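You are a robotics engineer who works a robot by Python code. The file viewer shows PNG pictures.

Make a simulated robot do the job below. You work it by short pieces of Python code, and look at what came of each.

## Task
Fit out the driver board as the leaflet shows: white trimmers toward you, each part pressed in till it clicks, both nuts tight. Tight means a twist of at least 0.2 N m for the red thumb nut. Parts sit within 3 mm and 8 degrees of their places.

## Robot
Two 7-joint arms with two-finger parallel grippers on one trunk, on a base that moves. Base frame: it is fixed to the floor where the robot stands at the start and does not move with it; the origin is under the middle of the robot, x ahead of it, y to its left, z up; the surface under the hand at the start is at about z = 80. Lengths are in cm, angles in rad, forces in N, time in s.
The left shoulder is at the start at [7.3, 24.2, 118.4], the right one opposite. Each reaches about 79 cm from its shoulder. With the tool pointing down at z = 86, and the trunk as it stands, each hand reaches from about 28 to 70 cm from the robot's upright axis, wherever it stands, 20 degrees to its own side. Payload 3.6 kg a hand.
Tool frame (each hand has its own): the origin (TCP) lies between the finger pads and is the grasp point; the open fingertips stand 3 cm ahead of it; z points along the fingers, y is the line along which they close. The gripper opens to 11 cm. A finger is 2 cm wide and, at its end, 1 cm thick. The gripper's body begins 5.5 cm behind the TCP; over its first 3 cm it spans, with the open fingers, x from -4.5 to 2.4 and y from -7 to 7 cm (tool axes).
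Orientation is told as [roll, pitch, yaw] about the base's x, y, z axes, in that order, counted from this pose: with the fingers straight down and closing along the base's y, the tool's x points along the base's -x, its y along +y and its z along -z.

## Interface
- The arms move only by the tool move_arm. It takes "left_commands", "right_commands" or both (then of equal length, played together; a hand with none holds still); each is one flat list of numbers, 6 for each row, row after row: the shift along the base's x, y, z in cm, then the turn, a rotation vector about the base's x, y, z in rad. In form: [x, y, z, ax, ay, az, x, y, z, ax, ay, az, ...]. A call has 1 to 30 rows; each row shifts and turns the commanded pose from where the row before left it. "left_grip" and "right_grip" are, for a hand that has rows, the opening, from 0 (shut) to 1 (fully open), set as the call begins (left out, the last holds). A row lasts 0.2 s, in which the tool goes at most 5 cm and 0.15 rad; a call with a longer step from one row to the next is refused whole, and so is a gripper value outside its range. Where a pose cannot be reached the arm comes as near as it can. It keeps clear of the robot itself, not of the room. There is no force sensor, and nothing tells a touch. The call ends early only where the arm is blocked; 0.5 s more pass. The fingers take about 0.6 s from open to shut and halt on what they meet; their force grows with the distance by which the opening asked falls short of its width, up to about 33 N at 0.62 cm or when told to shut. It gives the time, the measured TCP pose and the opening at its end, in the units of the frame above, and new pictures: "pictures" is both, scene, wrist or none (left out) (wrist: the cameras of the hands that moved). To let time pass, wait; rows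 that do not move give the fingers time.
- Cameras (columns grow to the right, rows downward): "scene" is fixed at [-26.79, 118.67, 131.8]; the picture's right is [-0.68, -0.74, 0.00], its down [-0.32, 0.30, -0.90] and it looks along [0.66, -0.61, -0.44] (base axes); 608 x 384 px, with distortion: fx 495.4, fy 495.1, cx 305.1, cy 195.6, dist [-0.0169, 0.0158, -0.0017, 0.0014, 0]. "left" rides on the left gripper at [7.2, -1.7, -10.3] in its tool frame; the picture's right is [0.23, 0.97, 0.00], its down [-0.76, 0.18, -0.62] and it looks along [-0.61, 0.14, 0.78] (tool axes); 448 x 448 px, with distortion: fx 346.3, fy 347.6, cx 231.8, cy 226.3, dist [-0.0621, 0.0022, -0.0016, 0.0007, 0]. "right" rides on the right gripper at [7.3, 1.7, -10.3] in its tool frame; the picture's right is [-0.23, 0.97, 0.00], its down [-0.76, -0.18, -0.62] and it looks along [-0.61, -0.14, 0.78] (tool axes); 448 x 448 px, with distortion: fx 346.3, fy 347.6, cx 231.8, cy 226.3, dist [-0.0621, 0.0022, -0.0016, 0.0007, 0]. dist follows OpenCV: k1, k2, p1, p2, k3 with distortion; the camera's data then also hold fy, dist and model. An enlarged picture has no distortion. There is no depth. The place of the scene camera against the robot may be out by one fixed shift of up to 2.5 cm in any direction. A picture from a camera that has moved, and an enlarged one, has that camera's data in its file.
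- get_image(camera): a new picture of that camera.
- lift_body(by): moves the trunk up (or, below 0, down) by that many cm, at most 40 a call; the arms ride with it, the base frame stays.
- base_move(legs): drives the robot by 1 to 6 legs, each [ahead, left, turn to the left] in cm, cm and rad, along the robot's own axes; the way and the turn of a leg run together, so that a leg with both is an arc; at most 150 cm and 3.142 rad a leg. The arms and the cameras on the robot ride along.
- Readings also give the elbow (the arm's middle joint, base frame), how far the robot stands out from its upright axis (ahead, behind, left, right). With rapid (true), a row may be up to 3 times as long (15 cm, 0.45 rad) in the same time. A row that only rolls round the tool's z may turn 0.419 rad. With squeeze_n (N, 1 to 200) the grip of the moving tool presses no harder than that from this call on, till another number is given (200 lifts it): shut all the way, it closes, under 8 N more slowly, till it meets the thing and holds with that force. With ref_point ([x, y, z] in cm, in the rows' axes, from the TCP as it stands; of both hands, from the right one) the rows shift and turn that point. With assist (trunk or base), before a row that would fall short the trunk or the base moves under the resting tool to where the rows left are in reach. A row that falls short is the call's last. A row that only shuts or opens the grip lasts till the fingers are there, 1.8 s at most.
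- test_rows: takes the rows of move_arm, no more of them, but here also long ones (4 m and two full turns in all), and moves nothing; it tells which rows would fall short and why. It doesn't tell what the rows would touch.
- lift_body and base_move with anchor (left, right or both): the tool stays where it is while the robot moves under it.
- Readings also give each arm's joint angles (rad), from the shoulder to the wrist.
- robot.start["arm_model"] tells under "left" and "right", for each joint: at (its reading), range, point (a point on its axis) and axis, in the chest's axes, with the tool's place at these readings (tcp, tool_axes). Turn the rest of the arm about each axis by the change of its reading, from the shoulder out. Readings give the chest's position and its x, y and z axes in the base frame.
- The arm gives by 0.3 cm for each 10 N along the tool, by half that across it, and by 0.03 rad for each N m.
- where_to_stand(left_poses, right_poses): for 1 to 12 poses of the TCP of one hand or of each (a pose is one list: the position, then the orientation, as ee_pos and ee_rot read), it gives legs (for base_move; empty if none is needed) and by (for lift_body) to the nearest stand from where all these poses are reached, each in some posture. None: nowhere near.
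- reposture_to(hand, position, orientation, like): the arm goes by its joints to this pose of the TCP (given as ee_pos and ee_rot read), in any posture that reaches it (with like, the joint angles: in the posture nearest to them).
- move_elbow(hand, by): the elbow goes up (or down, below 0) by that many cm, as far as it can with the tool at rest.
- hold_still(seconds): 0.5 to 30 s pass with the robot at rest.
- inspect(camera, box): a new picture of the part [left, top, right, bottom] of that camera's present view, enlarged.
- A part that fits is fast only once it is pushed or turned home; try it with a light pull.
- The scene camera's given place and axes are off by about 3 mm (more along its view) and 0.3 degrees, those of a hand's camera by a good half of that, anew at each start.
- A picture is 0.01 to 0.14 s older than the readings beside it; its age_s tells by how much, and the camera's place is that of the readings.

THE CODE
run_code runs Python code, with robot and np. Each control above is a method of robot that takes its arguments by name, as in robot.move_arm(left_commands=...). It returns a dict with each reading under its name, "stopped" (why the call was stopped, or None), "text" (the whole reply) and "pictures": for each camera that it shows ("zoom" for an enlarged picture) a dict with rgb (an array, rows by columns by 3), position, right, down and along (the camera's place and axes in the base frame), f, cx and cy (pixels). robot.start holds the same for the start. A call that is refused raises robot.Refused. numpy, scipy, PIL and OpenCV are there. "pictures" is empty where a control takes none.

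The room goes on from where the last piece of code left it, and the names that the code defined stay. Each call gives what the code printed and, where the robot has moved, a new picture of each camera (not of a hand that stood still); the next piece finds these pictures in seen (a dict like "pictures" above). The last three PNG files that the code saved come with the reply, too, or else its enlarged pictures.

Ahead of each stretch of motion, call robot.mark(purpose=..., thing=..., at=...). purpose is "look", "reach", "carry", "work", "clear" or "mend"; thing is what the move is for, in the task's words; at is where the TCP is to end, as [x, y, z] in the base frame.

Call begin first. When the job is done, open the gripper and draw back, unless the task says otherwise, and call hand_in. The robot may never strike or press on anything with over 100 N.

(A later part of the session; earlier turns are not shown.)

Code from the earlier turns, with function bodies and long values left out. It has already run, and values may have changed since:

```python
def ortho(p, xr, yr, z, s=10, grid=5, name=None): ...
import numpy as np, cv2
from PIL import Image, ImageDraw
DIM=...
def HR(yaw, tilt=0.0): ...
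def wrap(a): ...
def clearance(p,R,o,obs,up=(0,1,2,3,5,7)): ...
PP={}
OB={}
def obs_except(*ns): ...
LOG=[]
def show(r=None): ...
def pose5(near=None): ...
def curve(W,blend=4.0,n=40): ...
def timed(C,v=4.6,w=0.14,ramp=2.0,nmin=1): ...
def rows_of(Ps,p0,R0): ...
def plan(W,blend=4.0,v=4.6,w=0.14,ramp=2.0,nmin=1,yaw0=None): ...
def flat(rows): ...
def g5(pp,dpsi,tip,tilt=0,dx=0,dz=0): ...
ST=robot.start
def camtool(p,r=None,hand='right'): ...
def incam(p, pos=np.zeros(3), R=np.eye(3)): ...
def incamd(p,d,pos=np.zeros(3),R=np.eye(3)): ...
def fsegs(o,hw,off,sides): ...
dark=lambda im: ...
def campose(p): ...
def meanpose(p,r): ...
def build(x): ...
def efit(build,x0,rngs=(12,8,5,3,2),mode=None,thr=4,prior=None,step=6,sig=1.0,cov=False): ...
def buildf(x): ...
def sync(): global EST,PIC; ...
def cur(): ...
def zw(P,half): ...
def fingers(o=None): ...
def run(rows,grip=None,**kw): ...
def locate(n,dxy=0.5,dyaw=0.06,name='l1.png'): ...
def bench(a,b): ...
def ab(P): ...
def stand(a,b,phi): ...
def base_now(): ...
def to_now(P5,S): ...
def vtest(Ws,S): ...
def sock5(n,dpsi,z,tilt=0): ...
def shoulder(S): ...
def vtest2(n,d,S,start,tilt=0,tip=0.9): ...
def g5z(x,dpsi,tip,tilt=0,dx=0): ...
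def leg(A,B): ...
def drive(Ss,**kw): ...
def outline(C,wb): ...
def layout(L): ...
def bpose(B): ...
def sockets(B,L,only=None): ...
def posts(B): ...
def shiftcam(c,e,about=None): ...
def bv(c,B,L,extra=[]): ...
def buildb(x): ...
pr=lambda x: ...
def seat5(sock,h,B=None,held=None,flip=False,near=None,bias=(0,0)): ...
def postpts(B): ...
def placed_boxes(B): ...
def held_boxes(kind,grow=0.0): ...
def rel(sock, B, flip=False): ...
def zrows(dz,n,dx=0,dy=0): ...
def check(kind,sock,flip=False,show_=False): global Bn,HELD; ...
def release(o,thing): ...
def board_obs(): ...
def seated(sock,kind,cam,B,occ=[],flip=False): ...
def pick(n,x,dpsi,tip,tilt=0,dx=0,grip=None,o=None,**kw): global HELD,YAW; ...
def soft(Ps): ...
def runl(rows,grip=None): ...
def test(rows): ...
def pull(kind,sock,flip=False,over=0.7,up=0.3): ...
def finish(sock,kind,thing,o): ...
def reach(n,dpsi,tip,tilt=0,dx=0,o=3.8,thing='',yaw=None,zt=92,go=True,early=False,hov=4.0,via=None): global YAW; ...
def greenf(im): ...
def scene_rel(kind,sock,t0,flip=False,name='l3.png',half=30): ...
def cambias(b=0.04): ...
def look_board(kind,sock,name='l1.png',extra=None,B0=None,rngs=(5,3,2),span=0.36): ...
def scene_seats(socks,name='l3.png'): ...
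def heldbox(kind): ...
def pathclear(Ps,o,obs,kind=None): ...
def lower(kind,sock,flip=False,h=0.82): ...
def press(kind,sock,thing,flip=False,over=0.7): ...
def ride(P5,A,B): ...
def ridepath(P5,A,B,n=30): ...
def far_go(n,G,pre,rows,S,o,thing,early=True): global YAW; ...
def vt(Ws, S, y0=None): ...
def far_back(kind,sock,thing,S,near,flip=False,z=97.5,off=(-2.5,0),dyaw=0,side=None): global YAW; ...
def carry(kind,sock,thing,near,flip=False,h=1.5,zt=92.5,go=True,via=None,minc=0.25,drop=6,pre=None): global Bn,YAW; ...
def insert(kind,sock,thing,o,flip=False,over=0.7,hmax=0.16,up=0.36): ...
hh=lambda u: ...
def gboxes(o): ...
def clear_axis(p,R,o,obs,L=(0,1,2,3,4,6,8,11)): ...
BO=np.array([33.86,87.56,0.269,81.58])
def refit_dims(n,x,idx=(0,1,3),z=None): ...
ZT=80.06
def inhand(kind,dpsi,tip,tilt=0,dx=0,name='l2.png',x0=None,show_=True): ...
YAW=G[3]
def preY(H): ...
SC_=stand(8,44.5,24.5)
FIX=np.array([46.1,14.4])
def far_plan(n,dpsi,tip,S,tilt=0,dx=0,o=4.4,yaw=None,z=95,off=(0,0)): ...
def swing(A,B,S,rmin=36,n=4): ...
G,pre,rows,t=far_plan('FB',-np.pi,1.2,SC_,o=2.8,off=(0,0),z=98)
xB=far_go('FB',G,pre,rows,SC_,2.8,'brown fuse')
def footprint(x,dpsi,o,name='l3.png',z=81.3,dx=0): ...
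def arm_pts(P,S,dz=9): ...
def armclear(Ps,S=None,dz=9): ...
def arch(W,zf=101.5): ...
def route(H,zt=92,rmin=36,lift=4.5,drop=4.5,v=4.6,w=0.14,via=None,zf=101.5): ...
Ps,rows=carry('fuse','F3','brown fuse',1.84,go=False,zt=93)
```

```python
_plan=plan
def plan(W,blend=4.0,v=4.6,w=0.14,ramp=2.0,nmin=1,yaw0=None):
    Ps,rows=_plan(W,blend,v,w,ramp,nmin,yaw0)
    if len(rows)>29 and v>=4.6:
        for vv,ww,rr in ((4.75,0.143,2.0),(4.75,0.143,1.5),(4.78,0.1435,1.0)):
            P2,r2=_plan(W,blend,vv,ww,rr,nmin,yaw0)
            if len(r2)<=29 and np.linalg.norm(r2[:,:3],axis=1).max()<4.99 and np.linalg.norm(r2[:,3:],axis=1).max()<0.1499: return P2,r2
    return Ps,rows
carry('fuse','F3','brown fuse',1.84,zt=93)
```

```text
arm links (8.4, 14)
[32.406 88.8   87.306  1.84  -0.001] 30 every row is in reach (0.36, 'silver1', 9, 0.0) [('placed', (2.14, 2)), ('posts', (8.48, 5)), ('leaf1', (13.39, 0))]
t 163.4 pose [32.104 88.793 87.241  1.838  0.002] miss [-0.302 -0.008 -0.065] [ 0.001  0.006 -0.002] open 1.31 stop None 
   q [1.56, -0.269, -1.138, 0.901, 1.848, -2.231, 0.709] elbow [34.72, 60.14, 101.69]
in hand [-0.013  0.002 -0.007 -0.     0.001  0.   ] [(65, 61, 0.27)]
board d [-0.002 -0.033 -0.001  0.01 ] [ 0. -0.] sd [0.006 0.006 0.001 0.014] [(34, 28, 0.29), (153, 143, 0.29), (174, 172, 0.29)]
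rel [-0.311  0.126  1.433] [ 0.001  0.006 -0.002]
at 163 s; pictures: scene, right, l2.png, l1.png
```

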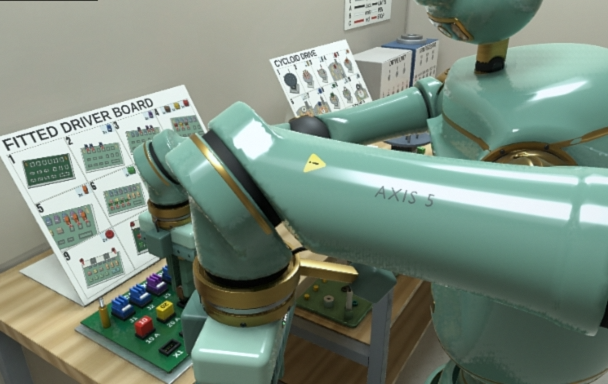

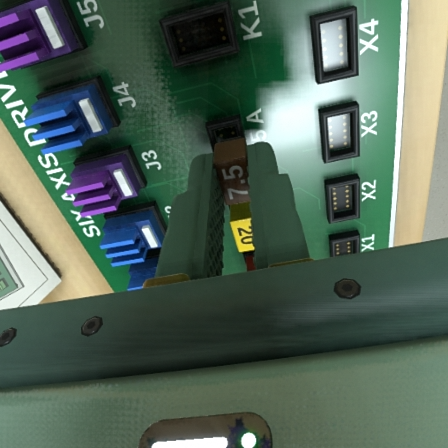

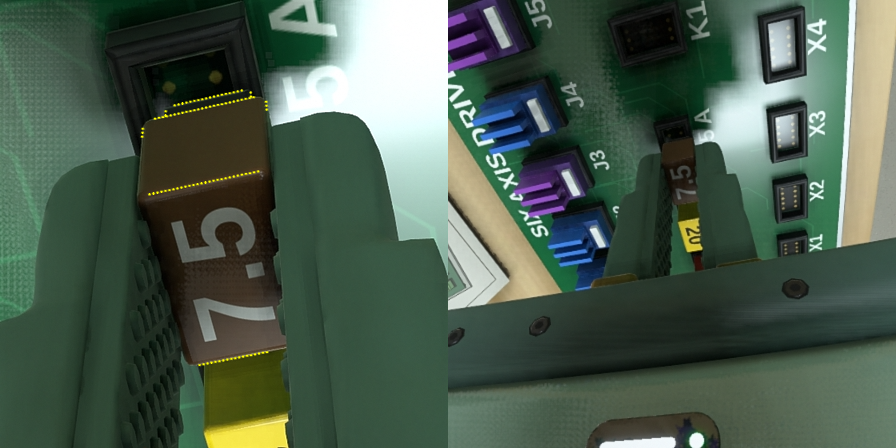

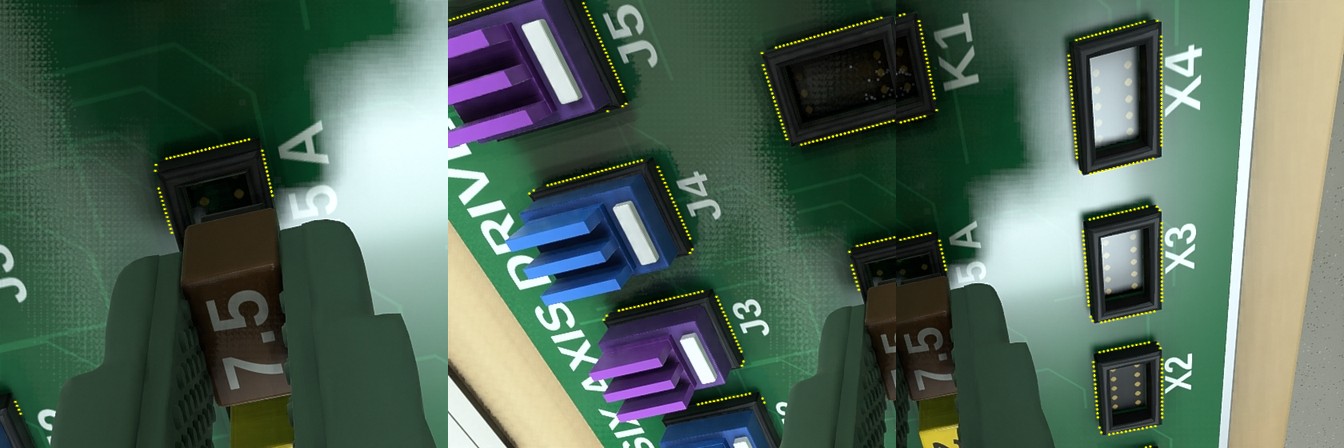

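```python
ok=insert('fuse','F3','brown fuse',2.2); print(ok)
if ok: Ps,rows=reach('O2',-np.pi/2,1.5,o=3.7,go=False,zt=93)
```

```text
t 164.5 pose [32.611 88.712 86.711  1.838  0.005] miss [ 0.188 -0.     0.083] [ 0.005 -0.003 -0.002] open 1.31 stop None 
   q [1.548, -0.258, -1.141, 0.911, 1.822, -2.211, 0.693] elbow [35.17, 60.1, 101.28]
in hand [ 0.001  0.001 -0.003 -0.     0.001  0.   ] [(65, 63, 0.26)]
board d [ 0.088 -0.027 -0.     0.122] [ 0.    -0.002] sd [0.006 0.006 0.001 0.015] [(27, 23, 0.25), (149, 138, 0.38), (183, 180, 0.35)]
rel [ 0.113 -0.057  0.796] [ 0.003 -0.002 -0.003]
correction [-0.099  0.004 -0.08   0.003 -0.003]
t 165.9 pose [32.432 88.791 85.894  1.839  0.005] miss [-0.08   0.075  0.679] [ 0.003  0.003 -0.002] open 1.31 stop None 
   q [1.532, -0.264, -1.141, 0.895, 1.801, -2.19, 0.668] elbow [34.63, 60.24, 101.31]
in hand [ 0.001  0.002  0.    -0.     0.001  0.   ] [(65, 52, 0.14)]
board d [ 0.035  0.072 -0.     0.029] [-0.    -0.001] sd [0.005 0.005 0.001 0.012] [(29, 29, 0.15), (158, 149, 0.27), (181, 179, 0.32)]
rel [-0.044 -0.041  0.071] [ 0.003  0.003 -0.002]
t 166.8 pose [32.434 88.826 85.984  1.837 -0.001] miss [ 0.002  0.035 -0.97 ] [-0.008  0.004 -0.001] open 1.31 stop None 
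   q [1.538, -0.264, -1.141, 0.897, 1.815, -2.203, 0.681] elbow [34.63, 60.24, 101.31]
in hand [-0.001  0.001  0.001 -0.     0.     0.   ] [(65, 61, 0.21)]
board d [ 0.017  0.078 -0.001  0.11 ] [-0.001 -0.001] sd [0.005 0.005 0.001 0.012] [(29, 29, 0.14), (160, 155, 0.32), (181, 181, 0.34)]
rel [-0.044 -0.046  0.081] [-0.003  0.009 -0.002]
t 167.5 pose [32.677 88.661 86.209  1.838 -0.001] miss [ 0.243 -0.165  0.225] [-0.     0.001  0.001] open 2.18 stop None 
   q [1.543, -0.264, -1.138, 0.888, 1.819, -2.206, 0.675] elbow [34.79, 59.92, 101.06]
board d [ 0.008 -0.05  -0.     0.064] [-0.    -0.001] sd [0.005 0.005 0.001 0.013] [(34, 33, 0.16), (150, 143, 0.33), (190, 187, 0.32)]
seated F3 [-0.024 -0.026  0.054 -0.001  0.01  -0.008] [(115, 115, 0.34)] hand [ 0.188 -0.147  0.35 ]
True
arm links (8.3, 13)
[50.648 -9.512 84.56   0.665  0.   ] 29 every row is in reach path (2.03, 'black1', 0, 27.0) grasp [('black1', (0.76, 0)), ('O3', (2.28, 0)), ('brass1', (2.86, 2))]
at 167 s; pictures: scene, right, l1.png
```

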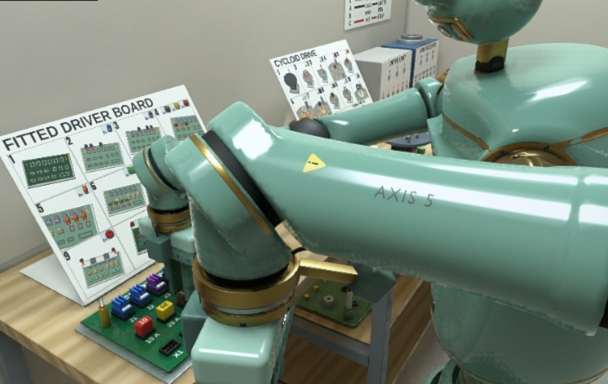

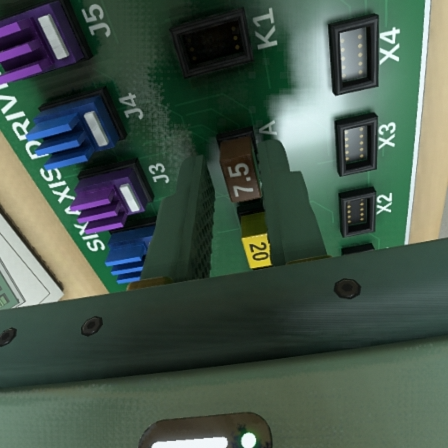

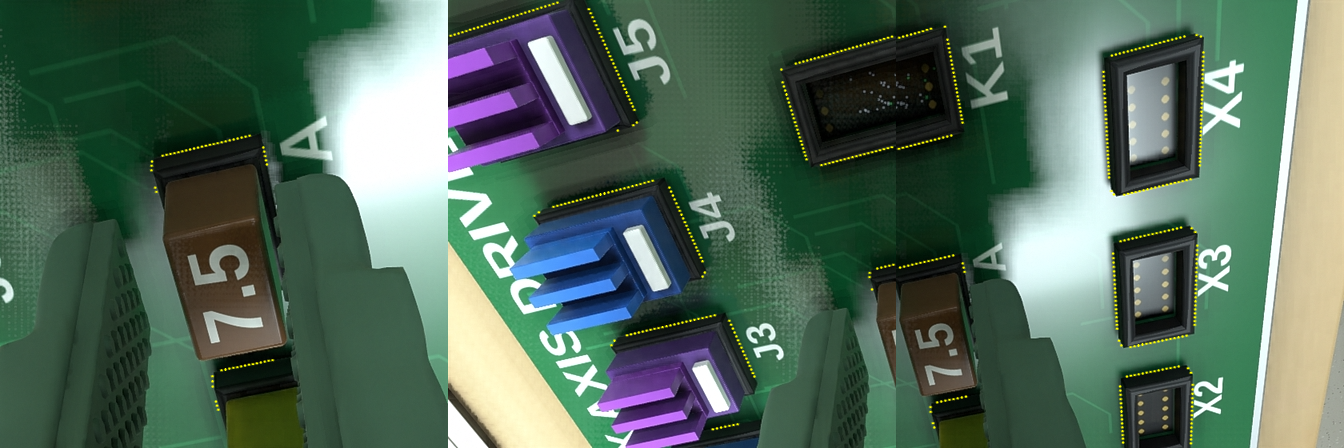

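```python
xB=reach('O2',-np.pi/2,1.5,o=3.7,thing='orange relay',early=True,zt=93,hov=4.5)
d,xB=refit_dims('O2',xB); footprint(xB,-np.pi/2,3.7,z=83.55,name='l2.png')
```

```text
arm links (8.3, 13)
[50.648 -9.512 84.56   0.665  0.   ] 29 every row is in reach path (2.57, 'black1', 0, 27.0) grasp [('black1', (0.76, 0)), ('O3', (2.28, 0)), ('brass1', (2.86, 2))]
t 173.7 pose [50.67  -9.495 89.023  0.671 -0.006] miss [ 0.023  0.017 -0.037] [-0.009 -0.     0.006] open 3.68 stop None 
   q [2.185, 2.208, -1.527, 1.192, 2.04, -2.246, -0.23] elbow [25.11, 3.59, 102.72]
O2 found [50.68  -9.583  2.223 80.065] shift [ 0.032 -0.071 -0.012] free z 80.122 [(217, 208, 0.37)]
dims [2.549 1.561 2.964] -> [2.553 1.543 3.015] [50.672 -9.592  2.226] [(217, 201, 0.15)]
at 174 s; pictures: scene, right, l1.png, l3.png, l2.png
```

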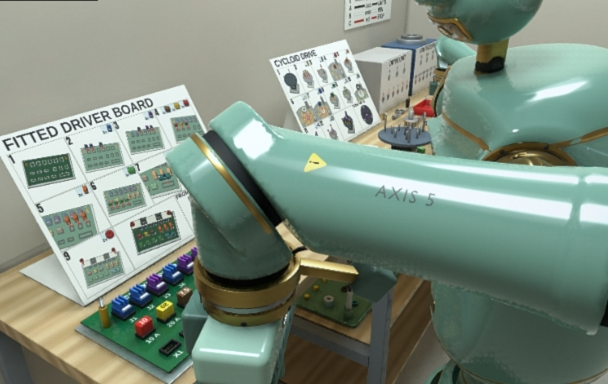

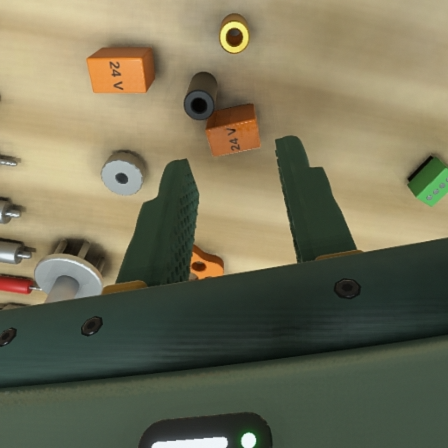

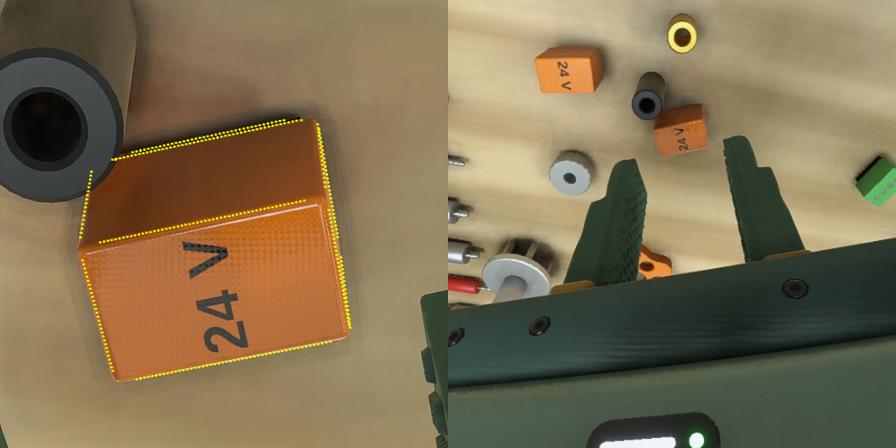

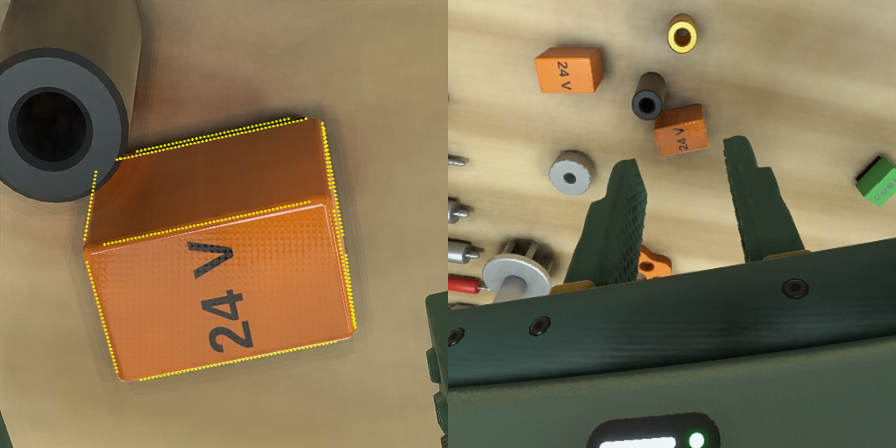

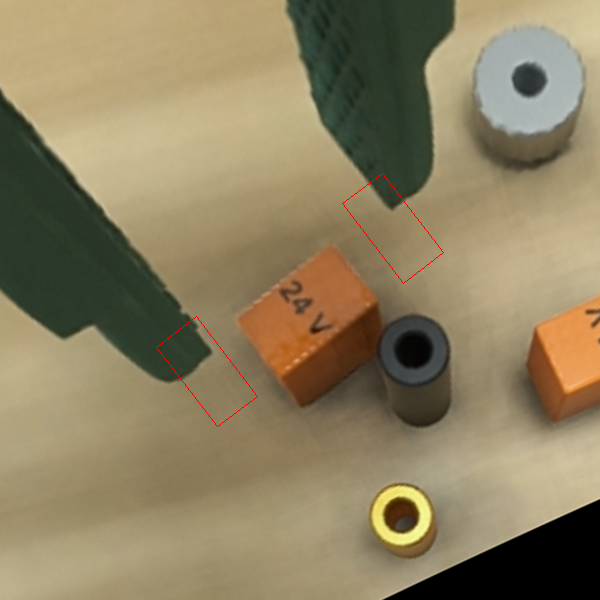

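```python
DIM['relay']=list(d)
pick('O2',xB,-np.pi/2,1.5,dx=-0.12)
assert 2.3<ST['right_opening']<2.65
carry('relay','K1','orange relay',1.84,zt=93)
```

```text
5 (0.84, 'black1', 0, 1.7) every row is in reach
t 174.9 pose [50.655 -9.513 84.558  0.654  0.002] miss [-0.112  0.006 -0.002] [ 0.004  0.001 -0.002] open 3.68 stop None 
   q [2.276, 2.229, -1.658, 1.162, 1.943, -2.117, -0.309] elbow [25.19, 3.8, 100.64]
t 175.5 pose [50.78  -9.528 84.666  0.654  0.002] miss [ 0.125 -0.015  0.108] [ 0.001  0.001 -0.   ] open 2.47 stop None 
   q [2.309, 2.229, -1.653, 1.164, 1.927, -2.147, -0.298] elbow [25.1, 3.86, 100.14]
in hand [-0.07   0.009  0.025  0.     0.002 -0.001] [(127, 125, 0.36)]
opening 2.47
arm links (7.0, 0)
[33.702 84.03  87.605  1.839  0.002] 29 every row is in reach (0.62, 'black1', 0, 0.0) [('placed', (2.49, 0)), ('posts', (7.55, 4)), ('leaf1', (12.83, 0))]
t 181.7 pose [33.552 84.021 87.491  1.835  0.002] miss [-0.15  -0.009 -0.114] [-0.001  0.001 -0.004] open 2.47 stop None 
   q [1.567, -0.051, -1.239, 1.243, 2.019, -2.257, 0.88] elbow [40.05, 56.45, 101.13]
in hand [-0.019 -0.001 -0.     0.    -0.003 -0.001] [(126, 124, 0.26)]
board d [-0.011 -0.021 -0.001 -0.025] [ 0.001 -0.002] sd [0.007 0.006 0.001 0.02 ] [(85, 84, 0.39), (148, 145, 0.43), (168, 168, 0.31)]
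rel [-0.132  0.066  1.416] [ 0.002  0.003 -0.003]
at 182 s; pictures: scene, right, l2.png, l1.png
```

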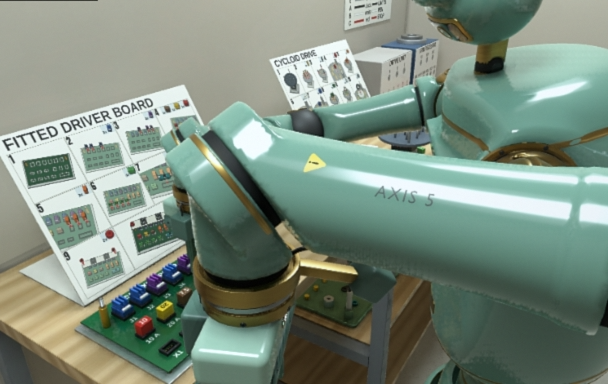

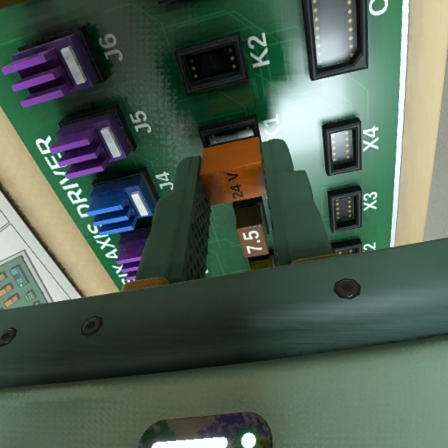

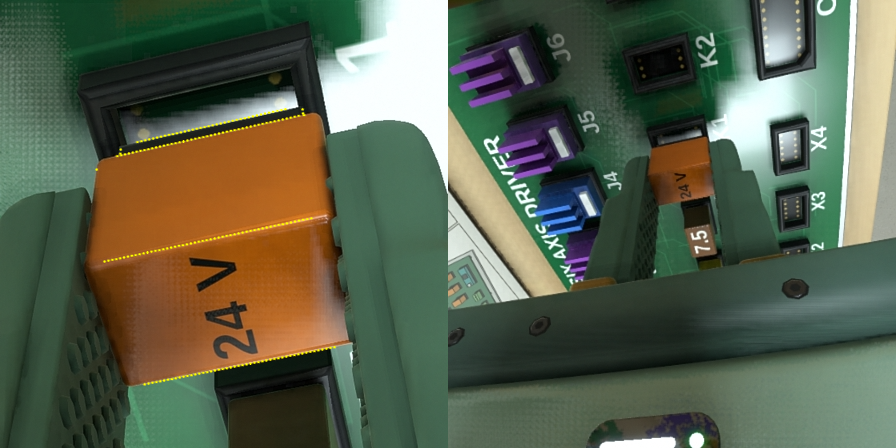

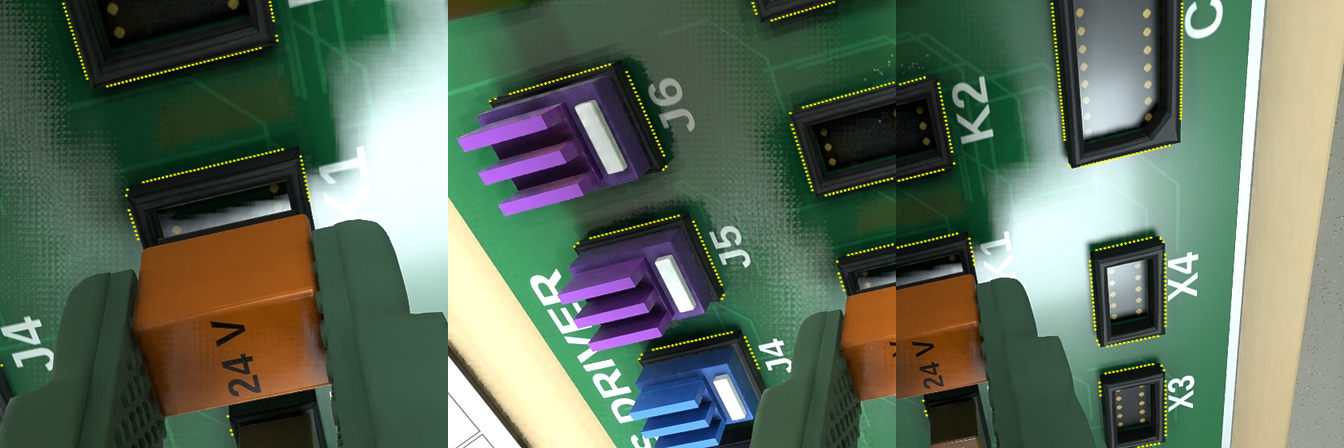

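```python
ok=insert('relay','K1','orange relay',3.3); print(ok)
if ok:
    for d_,tl in ((np.pi,0),(0,0),(0,0.12)): reach('O3',d_,1.5,tl,o=3.0,go=False,zt=93,hov=4.5)
```

```text
correction [ 0.147 -0.06  -0.566  0.003 -0.002]
t 183.5 pose [33.647 83.957 86.169  1.838  0.004] miss [-0.053 -0.004  0.794] [ 0.004 -0.001  0.   ] open 2.47 stop None 
   q [1.534, -0.052, -1.237, 1.23, 1.965, -2.229, 0.838] elbow [39.95, 56.06, 100.02]
in hand [-0.005 -0.002  0.001  0.    -0.002 -0.001] [(126, 124, 0.3)]
board d [-0.06  -0.042 -0.001  0.048] [ 0.001 -0.001] sd [0.007 0.005 0.001 0.018] [(91, 83, 0.33), (153, 147, 0.4), (189, 183, 0.35)]
rel [ 0.014 -0.003  0.021] [ 0.005 -0.002  0.002]
t 184.5 pose [33.647 83.959 86.208  1.838  0.002] miss [ 0.     0.002 -1.021] [-0.002 -0.    -0.001] open 2.47 stop None 
   q [1.541, -0.045, -1.244, 1.246, 1.977, -2.232, 0.852] elbow [40.05, 55.94, 100.12]
in hand [-0.002 -0.002 -0.001  0.    -0.001 -0.   ] [(126, 124, 0.33)]
board d [-0.061 -0.043 -0.001  0.064] [ 0.002 -0.001] sd [0.007 0.006 0.001 0.019] [(89, 81, 0.46), (154, 143, 0.42), (188, 180, 0.34)]
rel [ 0.016 -0.006  0.045] [ 0.004 -0.001  0.001]
t 185.1 pose [33.785 84.083 86.471  1.839  0.002] miss [0.138 0.124 0.263] [0.    0.    0.001] open 3.3 stop None 
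   q [1.546, -0.049, -1.243, 1.237, 1.983, -2.234, 0.85] elbow [40.15, 56.01, 100.19]
board d [ 0.038  0.017 -0.001 -0.014] [ 0.001 -0.002] sd [0.006 0.006 0.001 0.017] [(99, 99, 0.3), (147, 141, 0.54), (188, 185, 0.28)]
seated K1 [-0.008 -0.024  0.124  0.005 -0.     0.001] [(194, 188, 0.16)] hand [0.07  0.047 0.385]
True
arm links (4.2, 27)
[ 50.137 -15.747  84.56    2.006   0.   ] 29 every row is in reach path (3.18, 'O3', 2, 27.0) grasp [('black1', (2.24, 0)), ('silver2', (2.41, 0)), ('G4', (2.49, 2))]
arm links (4.2, 27)
[ 50.137 -15.747  84.56   -1.135   0.   ] 29 every row is in reach path (3.18, 'O3', 2, 27.0) grasp [('black1', (2.24, 2)), ('silver2', (2.41, 2)), ('G4', (2.49, 0))]
arm links (8.3, 12)
[ 49.986 -15.421  84.538  -1.135   0.12 ] 29 every row is in reach path (3.06, 'O3', 0, 27.0) grasp [('black1', (1.9, 3)), ('silver2', (2.42, 2)), ('G4', (2.49, 0))]
at 185 s; pictures: scene, right, l1.png
```

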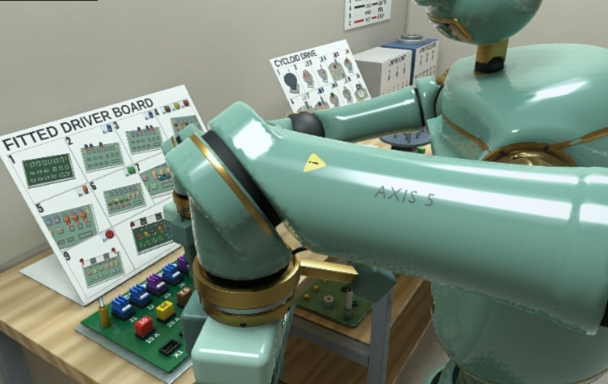

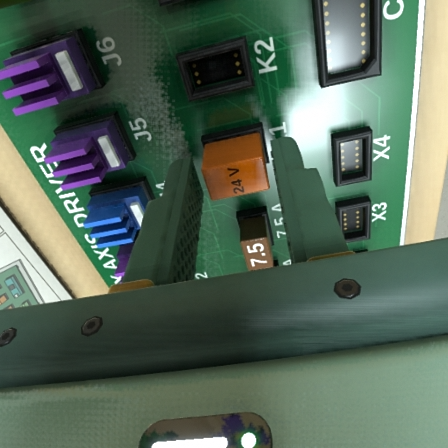

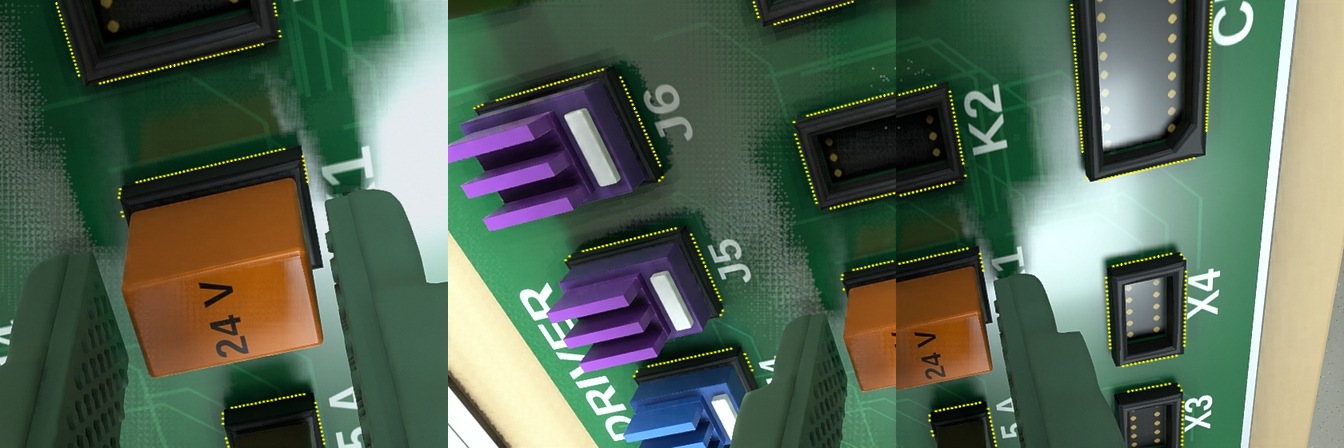

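```python
def reach(n,dpsi,tip,tilt=0,dx=0,o=3.8,thing='',yaw=None,zt=92,go=True,early=False,hov=4.0,via=None):
    global YAW
    G=g5(PP[n],dpsi,tip,tilt,dx); G[2]+=ZT-80
    if yaw is not None: G[3]=yaw+wrap(G[3]-yaw)
    H=G+[0,0,hov,0,0]; Ps,rows=route(H,zt=zt,via=via); Ps,rows=soft(Ps); t=test(np.vstack([rows,[0,0,-hov-0.3,0,0,0]])); oo=o if early else ST['right_opening']
    c=pathclear(Ps,oo,OB); print(G,len(rows),t,'path',c,'grasp',clearance(G[:3],HR(*G[3:]),o,obs_except(n)),'links',armclear([G]))
    if not go: return Ps,rows
    assert t.startswith('every') and c[0]>0.1
    robot.mark(purpose='reach',thing=thing,at=list(G[:3]))
    runl(rows,grip=o if early else None); YAW=H[3]; return locate(n)
xB=reach('O3',np.pi,1.5,o=3.3,thing='orange relay',zt=93,hov=4.5)
d,_=refit_dims('O3',xB); footprint(xB,np.pi,3.3,z=83.55,name='l2.png')
```

```text
arm links (4.2, 27)
[ 50.137 -15.747  84.56    2.006   0.   ] 29 every row is in reach path (0.52, 'placed', 2, 0.0) grasp [('silver2', (2.26, 0)), ('black1', (2.26, 0)), ('G4', (2.34, 2))] links (2.8, 0)
t 191.3 pose [ 49.935 -15.905  89.039   2.004  -0.001] miss [-0.203 -0.158 -0.021] [-0.002  0.002 -0.002] open 3.3 stop None 
   q [2.187, 2.059, -1.435, 0.744, 1.873, -2.171, -1.922] elbow [29.13, 4.24, 104.34]
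O3 found [ 50.049 -15.81   -1.149  80.06 ] shift [-0.088 -0.064 -0.013] free z 79.992 [(202, 191, 0.5)]
dims [2.553 1.543 3.015] -> [2.528 1.577 3.029] [ 50.067 -15.814  -1.148] [(205, 192, 0.15)]
at 191 s; pictures: scene, right, l1.png, l3.png, l2.png
```

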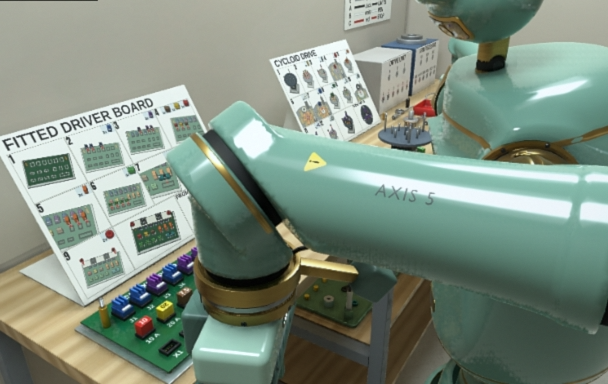

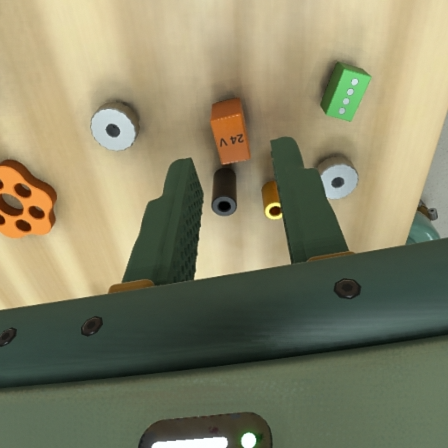

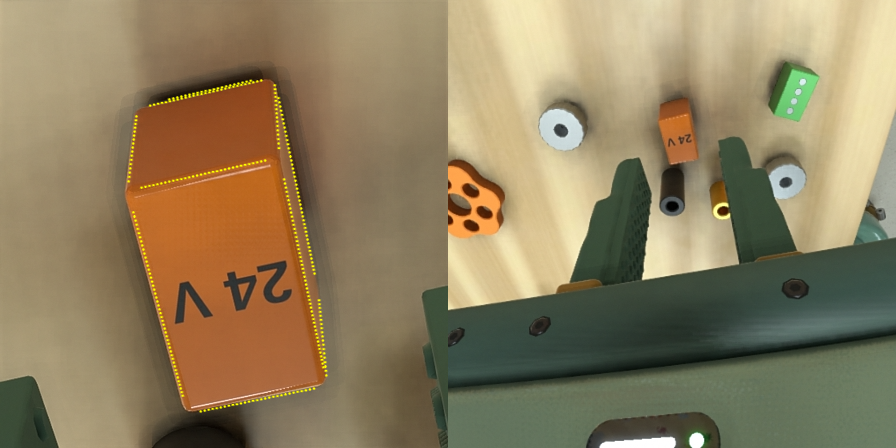

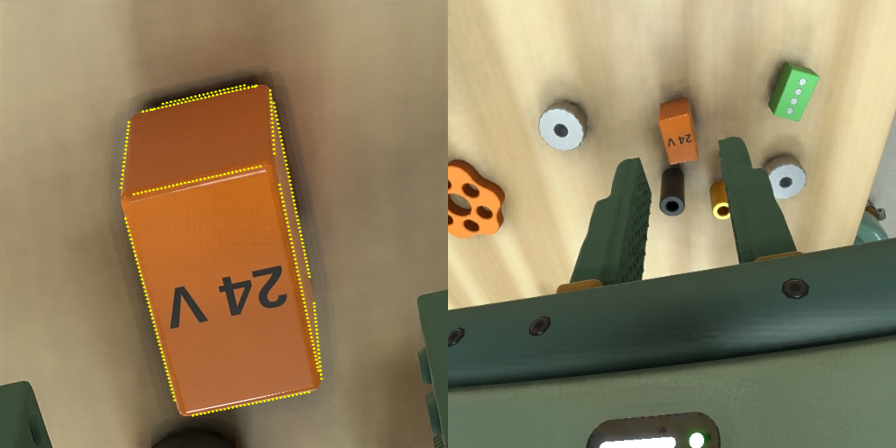

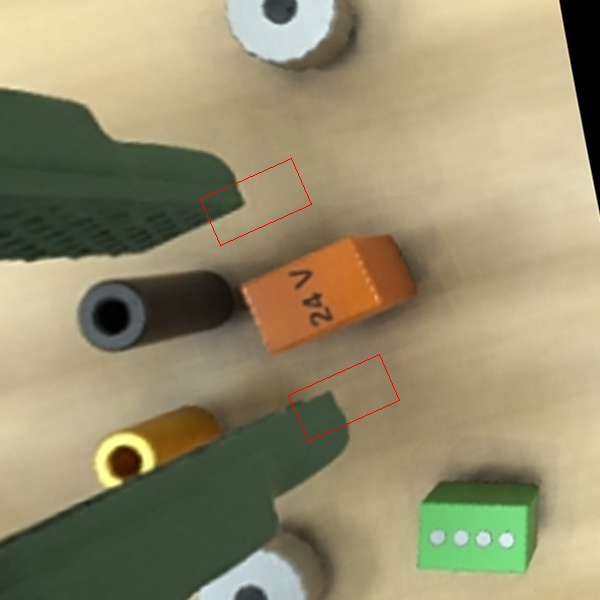

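```python
DIMR_LONG=list(DIM['relay']); DIM['relay']=list(d); DIMR_SHORT=list(d); xB=np.array([50.067,-15.814,-1.148,ZT])
pick('O3',xB,np.pi,1.5)
assert 1.3<ST['right_opening']<1.65
carry('relay','K2','orange relay',0.27,zt=93)
```

```text
5 (2.25, 'G4', 2, 3.0) every row is in reach
t 192.5 pose [ 50.192 -15.804  84.483   2.004  -0.   ] miss [ 0.125  0.01  -0.077] [-0.001  0.001  0.01 ] open 3.3 stop None 
   q [2.299, 2.079, -1.599, 0.723, 1.805, -2.028, -2.004] elbow [29.39, 4.36, 102.7]
t 193.1 pose [ 50.19  -15.733  84.436   1.995  -0.   ] miss [-0.002  0.07  -0.046] [ 0.    -0.    -0.009] open 1.51 stop None 
   q [2.299, 2.079, -1.6, 0.721, 1.803, -2.026, -1.997] elbow [29.38, 4.3, 102.46]
in hand [ 0.047  0.023 -0.033 -0.     0.001  0.001] [(108, 105, 0.45)]
opening 1.51
arm links (3.1, 0)
[34.734 80.412 87.547  0.27   0.001] 29 right hand would fall short: row 23, 24, 25, 26, 27 (row 23: joint 1, 2 at its end (1 is at the shoulder); short by 1.3 cm and 0.017 rad; another posture of the arm reaches the last pose; with assist the robot looks for a place from which the rows are in reach) (1.19, 'placed', 2, 29.0) [('placed', (0.92, 2)), ('posts', (5.1, 1)), ('leaf1', (14.16, 0))]
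Traceback (most recent call last):
  File "code89", line 5, in <module>
    carry('relay','K2','orange relay',0.27,zt=93)
    ~~~~~^^^^^^^^^^^^^^^^^^^^^^^^^^^^^^^^^^^^^^^^
  File "code66", line 9, in carry
    assert t.startswith('every') and c[0]>minc
           ^^^^^^^^^^^^^^^^^^^^^^^^^^^^^^^^^^^
AssertionError
at 193 s; pictures: scene, right, l2.png
```

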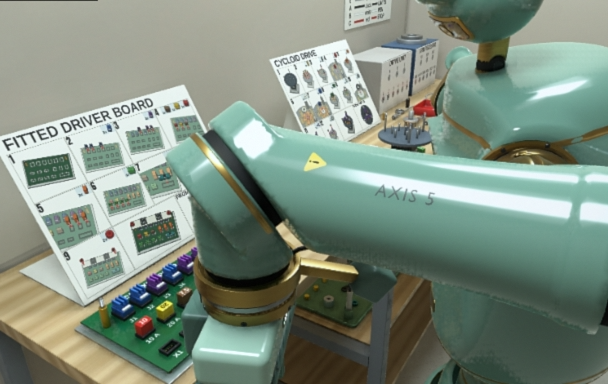

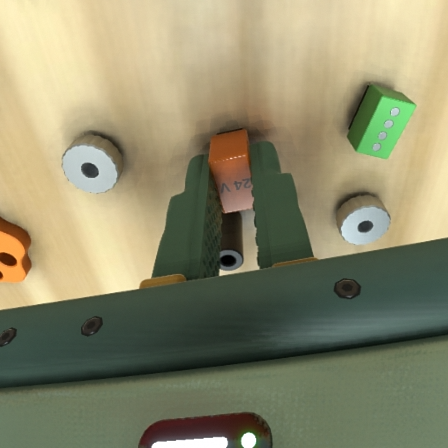

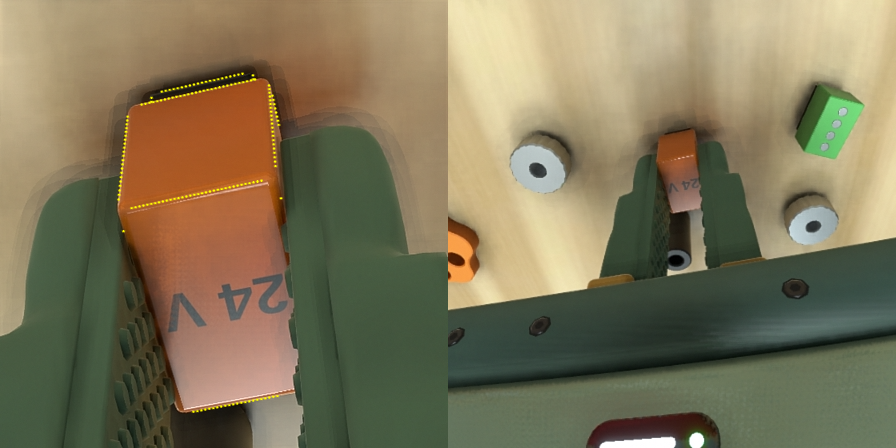

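```python
H=seat5('K2',1.5,BO,near=0.27)
def var(H,rmin=36,zf=101.5,pw=1.0,zt=93,drop=6):
    a=pose5(YAW); A=a.copy(); A[2]=max(zt,a[2]+4.5); B=H.copy(); B[2]=max(zt,H[2]+drop)
    mid=arch(swing(A,B,base_now(),rmin,n=7),zf)
    for i,m in enumerate(mid): m[3]=A[3]+(B[3]-A[3])*((i+1)/8)**pw
    A[2]=max(A[2],mid[0][2]-0.45*np.linalg.norm((mid[0]-A)[:2])); B[2]=max(B[2],mid[-1][2]-0.45*np.linalg.norm((mid[-1]-B)[:2]))
    return plan([A]+mid+[B,H],blend=[3.5]+[8]*7+[4],yaw0=YAW)
for rm,zf,pw in ((36,101.5,0.7),(36,101.5,1.5),(42,101.5,1),(48,101.5,1),(32,101.5,1),(36,100.3,1),(42,100.3,1.5),(42,100.3,0.7)):
    Ps,rows=var(H,rm,zf,pw); t=test(np.vstack([rows,[0,0,-2.3,0,0,0]])); print(rm,zf,pw,len(rows),t[:130])
print([ (l['t'],l['right_joint angles'][:3]) for l in LOG[-16:]])
```

```text
36 101.5 0.7 28 right hand would fall short: row 23, 24, 25, 26, 27 (row 23: joint 1, 2 at its end (1 is at the shoulder); short by 1.3 cm and 0.0
36 101.5 1.5 28 right hand would fall short: row 23, 24, 25, 26, 27 (row 23: joint 1, 2 at its end (1 is at the shoulder); short by 1.3 cm and 0.0
42 101.5 1 29 right hand would fall short: row 24, 25, 26, 27, 28, 30 (row 24: joint 1, 2 at its end (1 is at the shoulder); short by 1.5 cm and
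48 101.5 1 29 every row is in reach
32 101.5 1 28 right hand would fall short: row 23, 24, 25, 26, 27 (row 23: joint 2 at its end (1 is at the shoulder); short by 1.8 cm and 0.035 
36 100.3 1 28 right hand would fall short: row 23, 24, 25, 26, 27 (row 23: joint 1, 2 at its end (1 is at the shoulder); short by 1.2 cm and 0.0
42 100.3 1.5 29 every row is in reach
42 100.3 0.7 29 every row is in reach
[(156.8, [2.354, 2.478, -1.506]), (163.4, [1.56, -0.269, -1.138]), (164.5, [1.548, -0.258, -1.141]), (165.9, [1.532, -0.264, -1.141]), (166.8, [1.538, -0.264, -1.141]), (167.5, [1.543, -0.264, -1.138]), (173.7, [2.185, 2.208, -1.527]), (174.9, [2.276, 2.229, -1.658]), (175.5, [2.309, 2.229, -1.653]), (181.7, [1.567, -0.051, -1.239]), (183.5, [1.534, -0.052, -1.237]), (184.5, [1.541, -0.045, -1.244]), (185.1, [1.546, -0.049, -1.243]), (191.3, [2.187, 2.059, -1.435]), (192.5, [2.299, 2.079, -1.599]), (193.1, [2.299, 2.079, -1.6])]
at 193 s; pictures: scene
```

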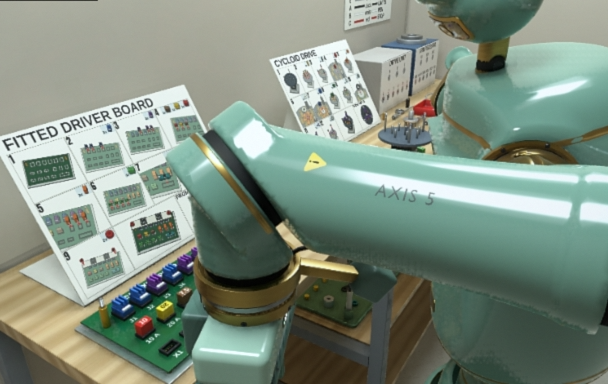

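```python
res_={}
for rm in (44,46,48,50):
    for zf in (100.3,101,101.8):
        Ps,rows=var(H,rm,zf); t=test(np.vstack([rows,[0,0,-2.3,0,0,0]])); res_[rm,zf]=t.startswith('every'); print(rm,zf,len(rows),t[:40],pathclear(Ps[3:-4],1.5,OB,'relay'),armclear(Ps[2:]))
```

```text
44 100.3 29 every row is in reach (3.51, 'posts', 9, 21.0) (8.3, 12)
44 101 29 every row is in reach (3.6, 'posts', 9, 21.0) (8.3, 12)
44 101.8 29 every row is in reach (3.98, 'posts', 9, 21.0) (8.3, 12)
46 100.3 29 every row is in reach (2.93, 'posts', 9, 21.0) (8.3, 12)
46 101 29 every row is in reach (2.98, 'posts', 9, 21.0) (8.3, 12)
46 101.8 29 every row is in reach (3.36, 'posts', 9, 21.0) (8.3, 12)
48 100.3 29 every row is in reach (2.45, 'leaf1', 9, 16.7) (8.3, 11)
48 101 29 every row is in reach (2.65, 'posts', 9, 21.0) (8.3, 11)
48 101.8 29 every row is in reach (3.07, 'leaf1', 9, 16.7) (8.3, 11)
50 100.3 29 every row is in reach (0.44, 'leaf1', 9, 16.7) (7.9, 17)
50 101 29 every row is in reach (0.76, 'leaf1', 9, 16.7) (8.3, 10)
50 101.8 29 every row is in reach (0.98, 'leaf1', 9, 16.7) (8.3, 10)
at 193 s; pictures: scene
```

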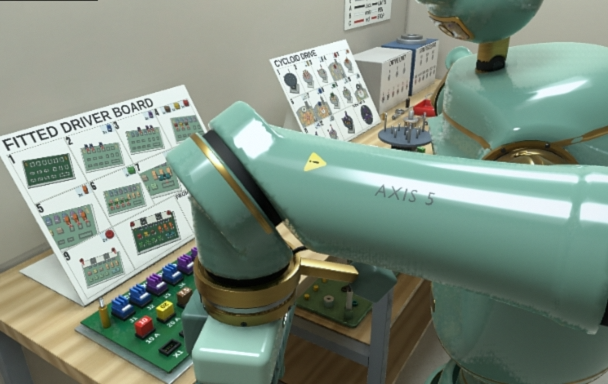

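```python
carry('relay','K2','orange relay',0.27,pre=lambda H:var(H,46,100.8))
```

```text
[34.734 80.412 87.547  0.27   0.001] 30 every row is in reach (1.19, 'placed', 2, 30.0) [('placed', (0.92, 2)), ('posts', (5.1, 1)), ('leaf1', (14.16, 0))]
t 199.5 pose [34.835 80.476 87.57   0.275 -0.002] miss [0.102 0.063 0.022] [-0.005  0.001  0.005] open 1.5 stop None 
   q [1.819, 0.115, -1.602, 1.428, 2.164, -1.871, 2.328] elbow [44.05, 53.43, 107.52]
in hand [ 0.005 -0.009 -0.017 -0.    -0.001  0.   ] [(108, 105, 0.36)]
board d [ 0.063 -0.026  0.     0.02 ] [ 0.001 -0.002] sd [0.008 0.004 0.001 0.017] [(109, 104, 0.39), (120, 120, 0.53), (173, 168, 0.33)]
rel [0.047 0.046 1.527] [-0.005  0.004  0.005]
at 200 s; pictures: scene, right, l2.png, l1.png
```

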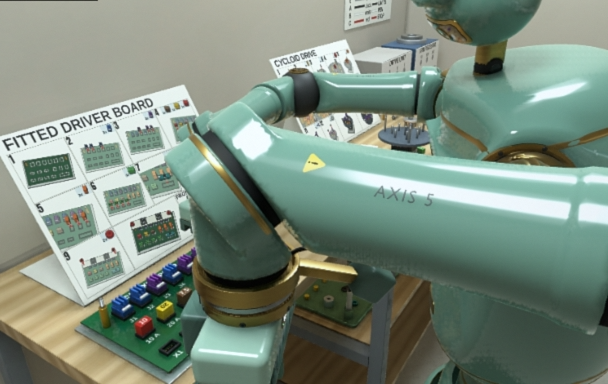

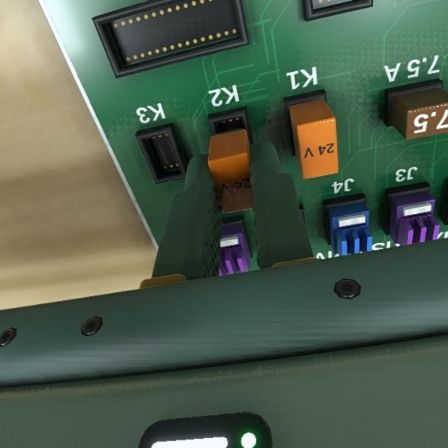

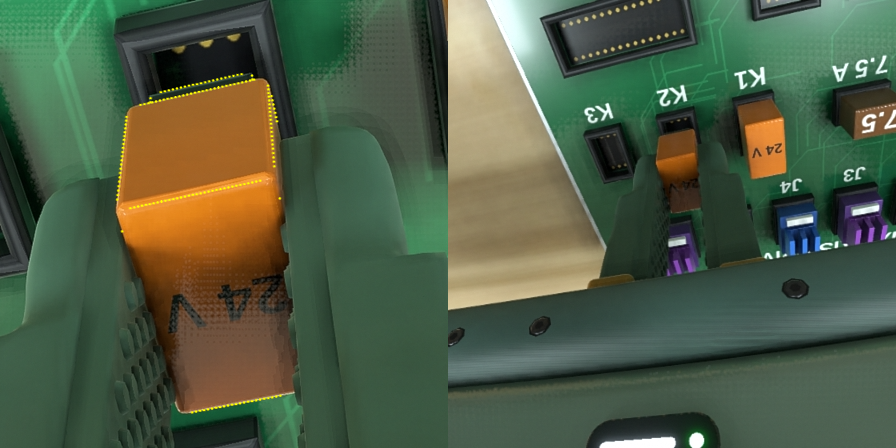

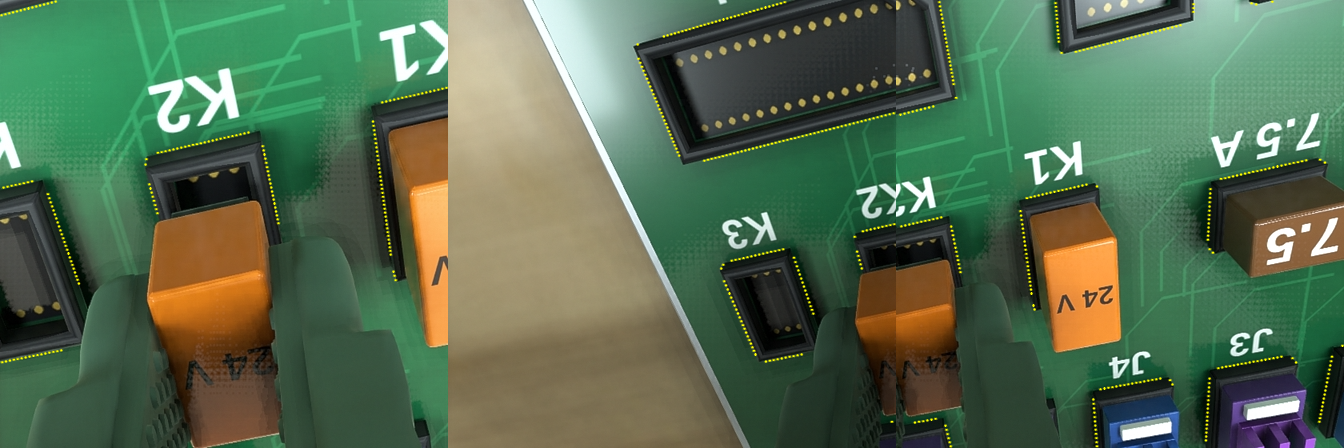

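```python
ok=insert('relay','K2','orange relay',2.3); print(ok)
for d_,tl,dx,tip in ((0,0,0,1.5),(0,0,-0.3,1.7),(0,-0.05,-0.3,1.7),(-np.pi,0.1,0.3,1.7),(-np.pi,0.15,0.3,1.7)):
    w=g5(PP['O1'],d_,tip,tl,dx); h_=w.copy(); h_[2]=92; m=h_.copy(); m[:2]=bench(58,30); m[2]=100
    print(round(w[3],2),tl,dx,clearance(w[:3],HR(*w[3:]),2.8,obs_except('O1'))[:2],vt([m,h_,w],base_now()))
```

```text
correction [-0.081 -0.092 -0.677 -0.005  0.004]
t 201.5 pose [34.747 80.338 86.082  0.266  0.007] miss [-0.007 -0.046  0.739] [ 0.003 -0.004 -0.005] open 1.5 stop None 
   q [1.789, 0.117, -1.613, 1.433, 2.112, -1.838, 2.328] elbow [44.51, 53.29, 106.47]
in hand [ 0.002  0.001 -0.01  -0.    -0.001  0.   ] [(108, 100, 0.23)]
board d [ 0.071 -0.07   0.     0.057] [ 0.001 -0.002] sd [0.009 0.004 0.001 0.017] [(73, 72, 0.3), (127, 125, 0.48), (160, 153, 0.46)]
rel [-0.041  0.01   0.01 ] [ 0.002 -0.006 -0.005]
t 202.6 pose [34.735 80.413 86.147  0.266  0.007] miss [-0.013  0.075 -0.995] [-0.005 -0.002  0.001] open 1.5 stop None 
   q [1.798, 0.115, -1.618, 1.438, 2.122, -1.843, 2.335] elbow [44.3, 53.04, 107.13]
in hand [ 0.003  0.001 -0.008 -0.    -0.001  0.   ] [(108, 102, 0.18)]
board d [ 0.069 -0.014  0.001  0.086] [ 0.001 -0.002] sd [0.009 0.004 0.001 0.017] [(74, 74, 0.34), (126, 125, 0.5), (160, 157, 0.48)]
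rel [-0.05   0.01   0.055] [-0.003 -0.007 -0.005]
t 203.2 pose [34.553 80.403 86.485  0.266  0.003] miss [-0.182 -0.009  0.339] [ 0.006  0.006 -0.   ] open 2.3 stop None 
   q [1.799, 0.12, -1.611, 1.443, 2.126, -1.841, 2.335] elbow [44.3, 53.29, 106.98]
board d [ 0.019 -0.026 -0.     0.008] [ 0.001 -0.003] sd [0.009 0.004 0.001 0.017] [(73, 73, 0.4), (119, 119, 0.43), (167, 161, 0.48)]
seated K2 [-0.043  0.006  0.169 -0.005 -0.013 -0.004] [(187, 187, 0.33)] hand [-0.189  0.081  0.473]
True
1.82 0 0 [('disc', (0.75, 4)), ('pins', (0.97, 6))] ok
1.82 0 -0.3 [('pins', (0.67, 6)), ('disc', (0.97, 4))] ok
1.82 -0.05 -0.3 [('pins', (0.04, 6)), ('disc', (1.23, 4))] ok
-1.32 0.1 0.3 [('pins', (1.13, 5)), ('disc', (1.56, 4))] row 4, 5, 6, 7, 8, 9, 10 (row 4: joint 3, 7 at its end (1 is at the shoulder); short by 7.3 cm and 0.279 rad; another posture of the arm reaches the last pose; with assis of 10
-1.32 0.15 0.3 [('pins', (1.6, 5)), ('disc', (1.8, 2))] row 4, 5, 6, 7, 8, 9, 10 (row 4: joint 3, 7 at its end (1 is at the shoulder); short by 7.7 cm and 0.297 rad; another posture of the arm reaches the last pose; with assis of 10
at 203 s; pictures: scene, right, l1.png
```

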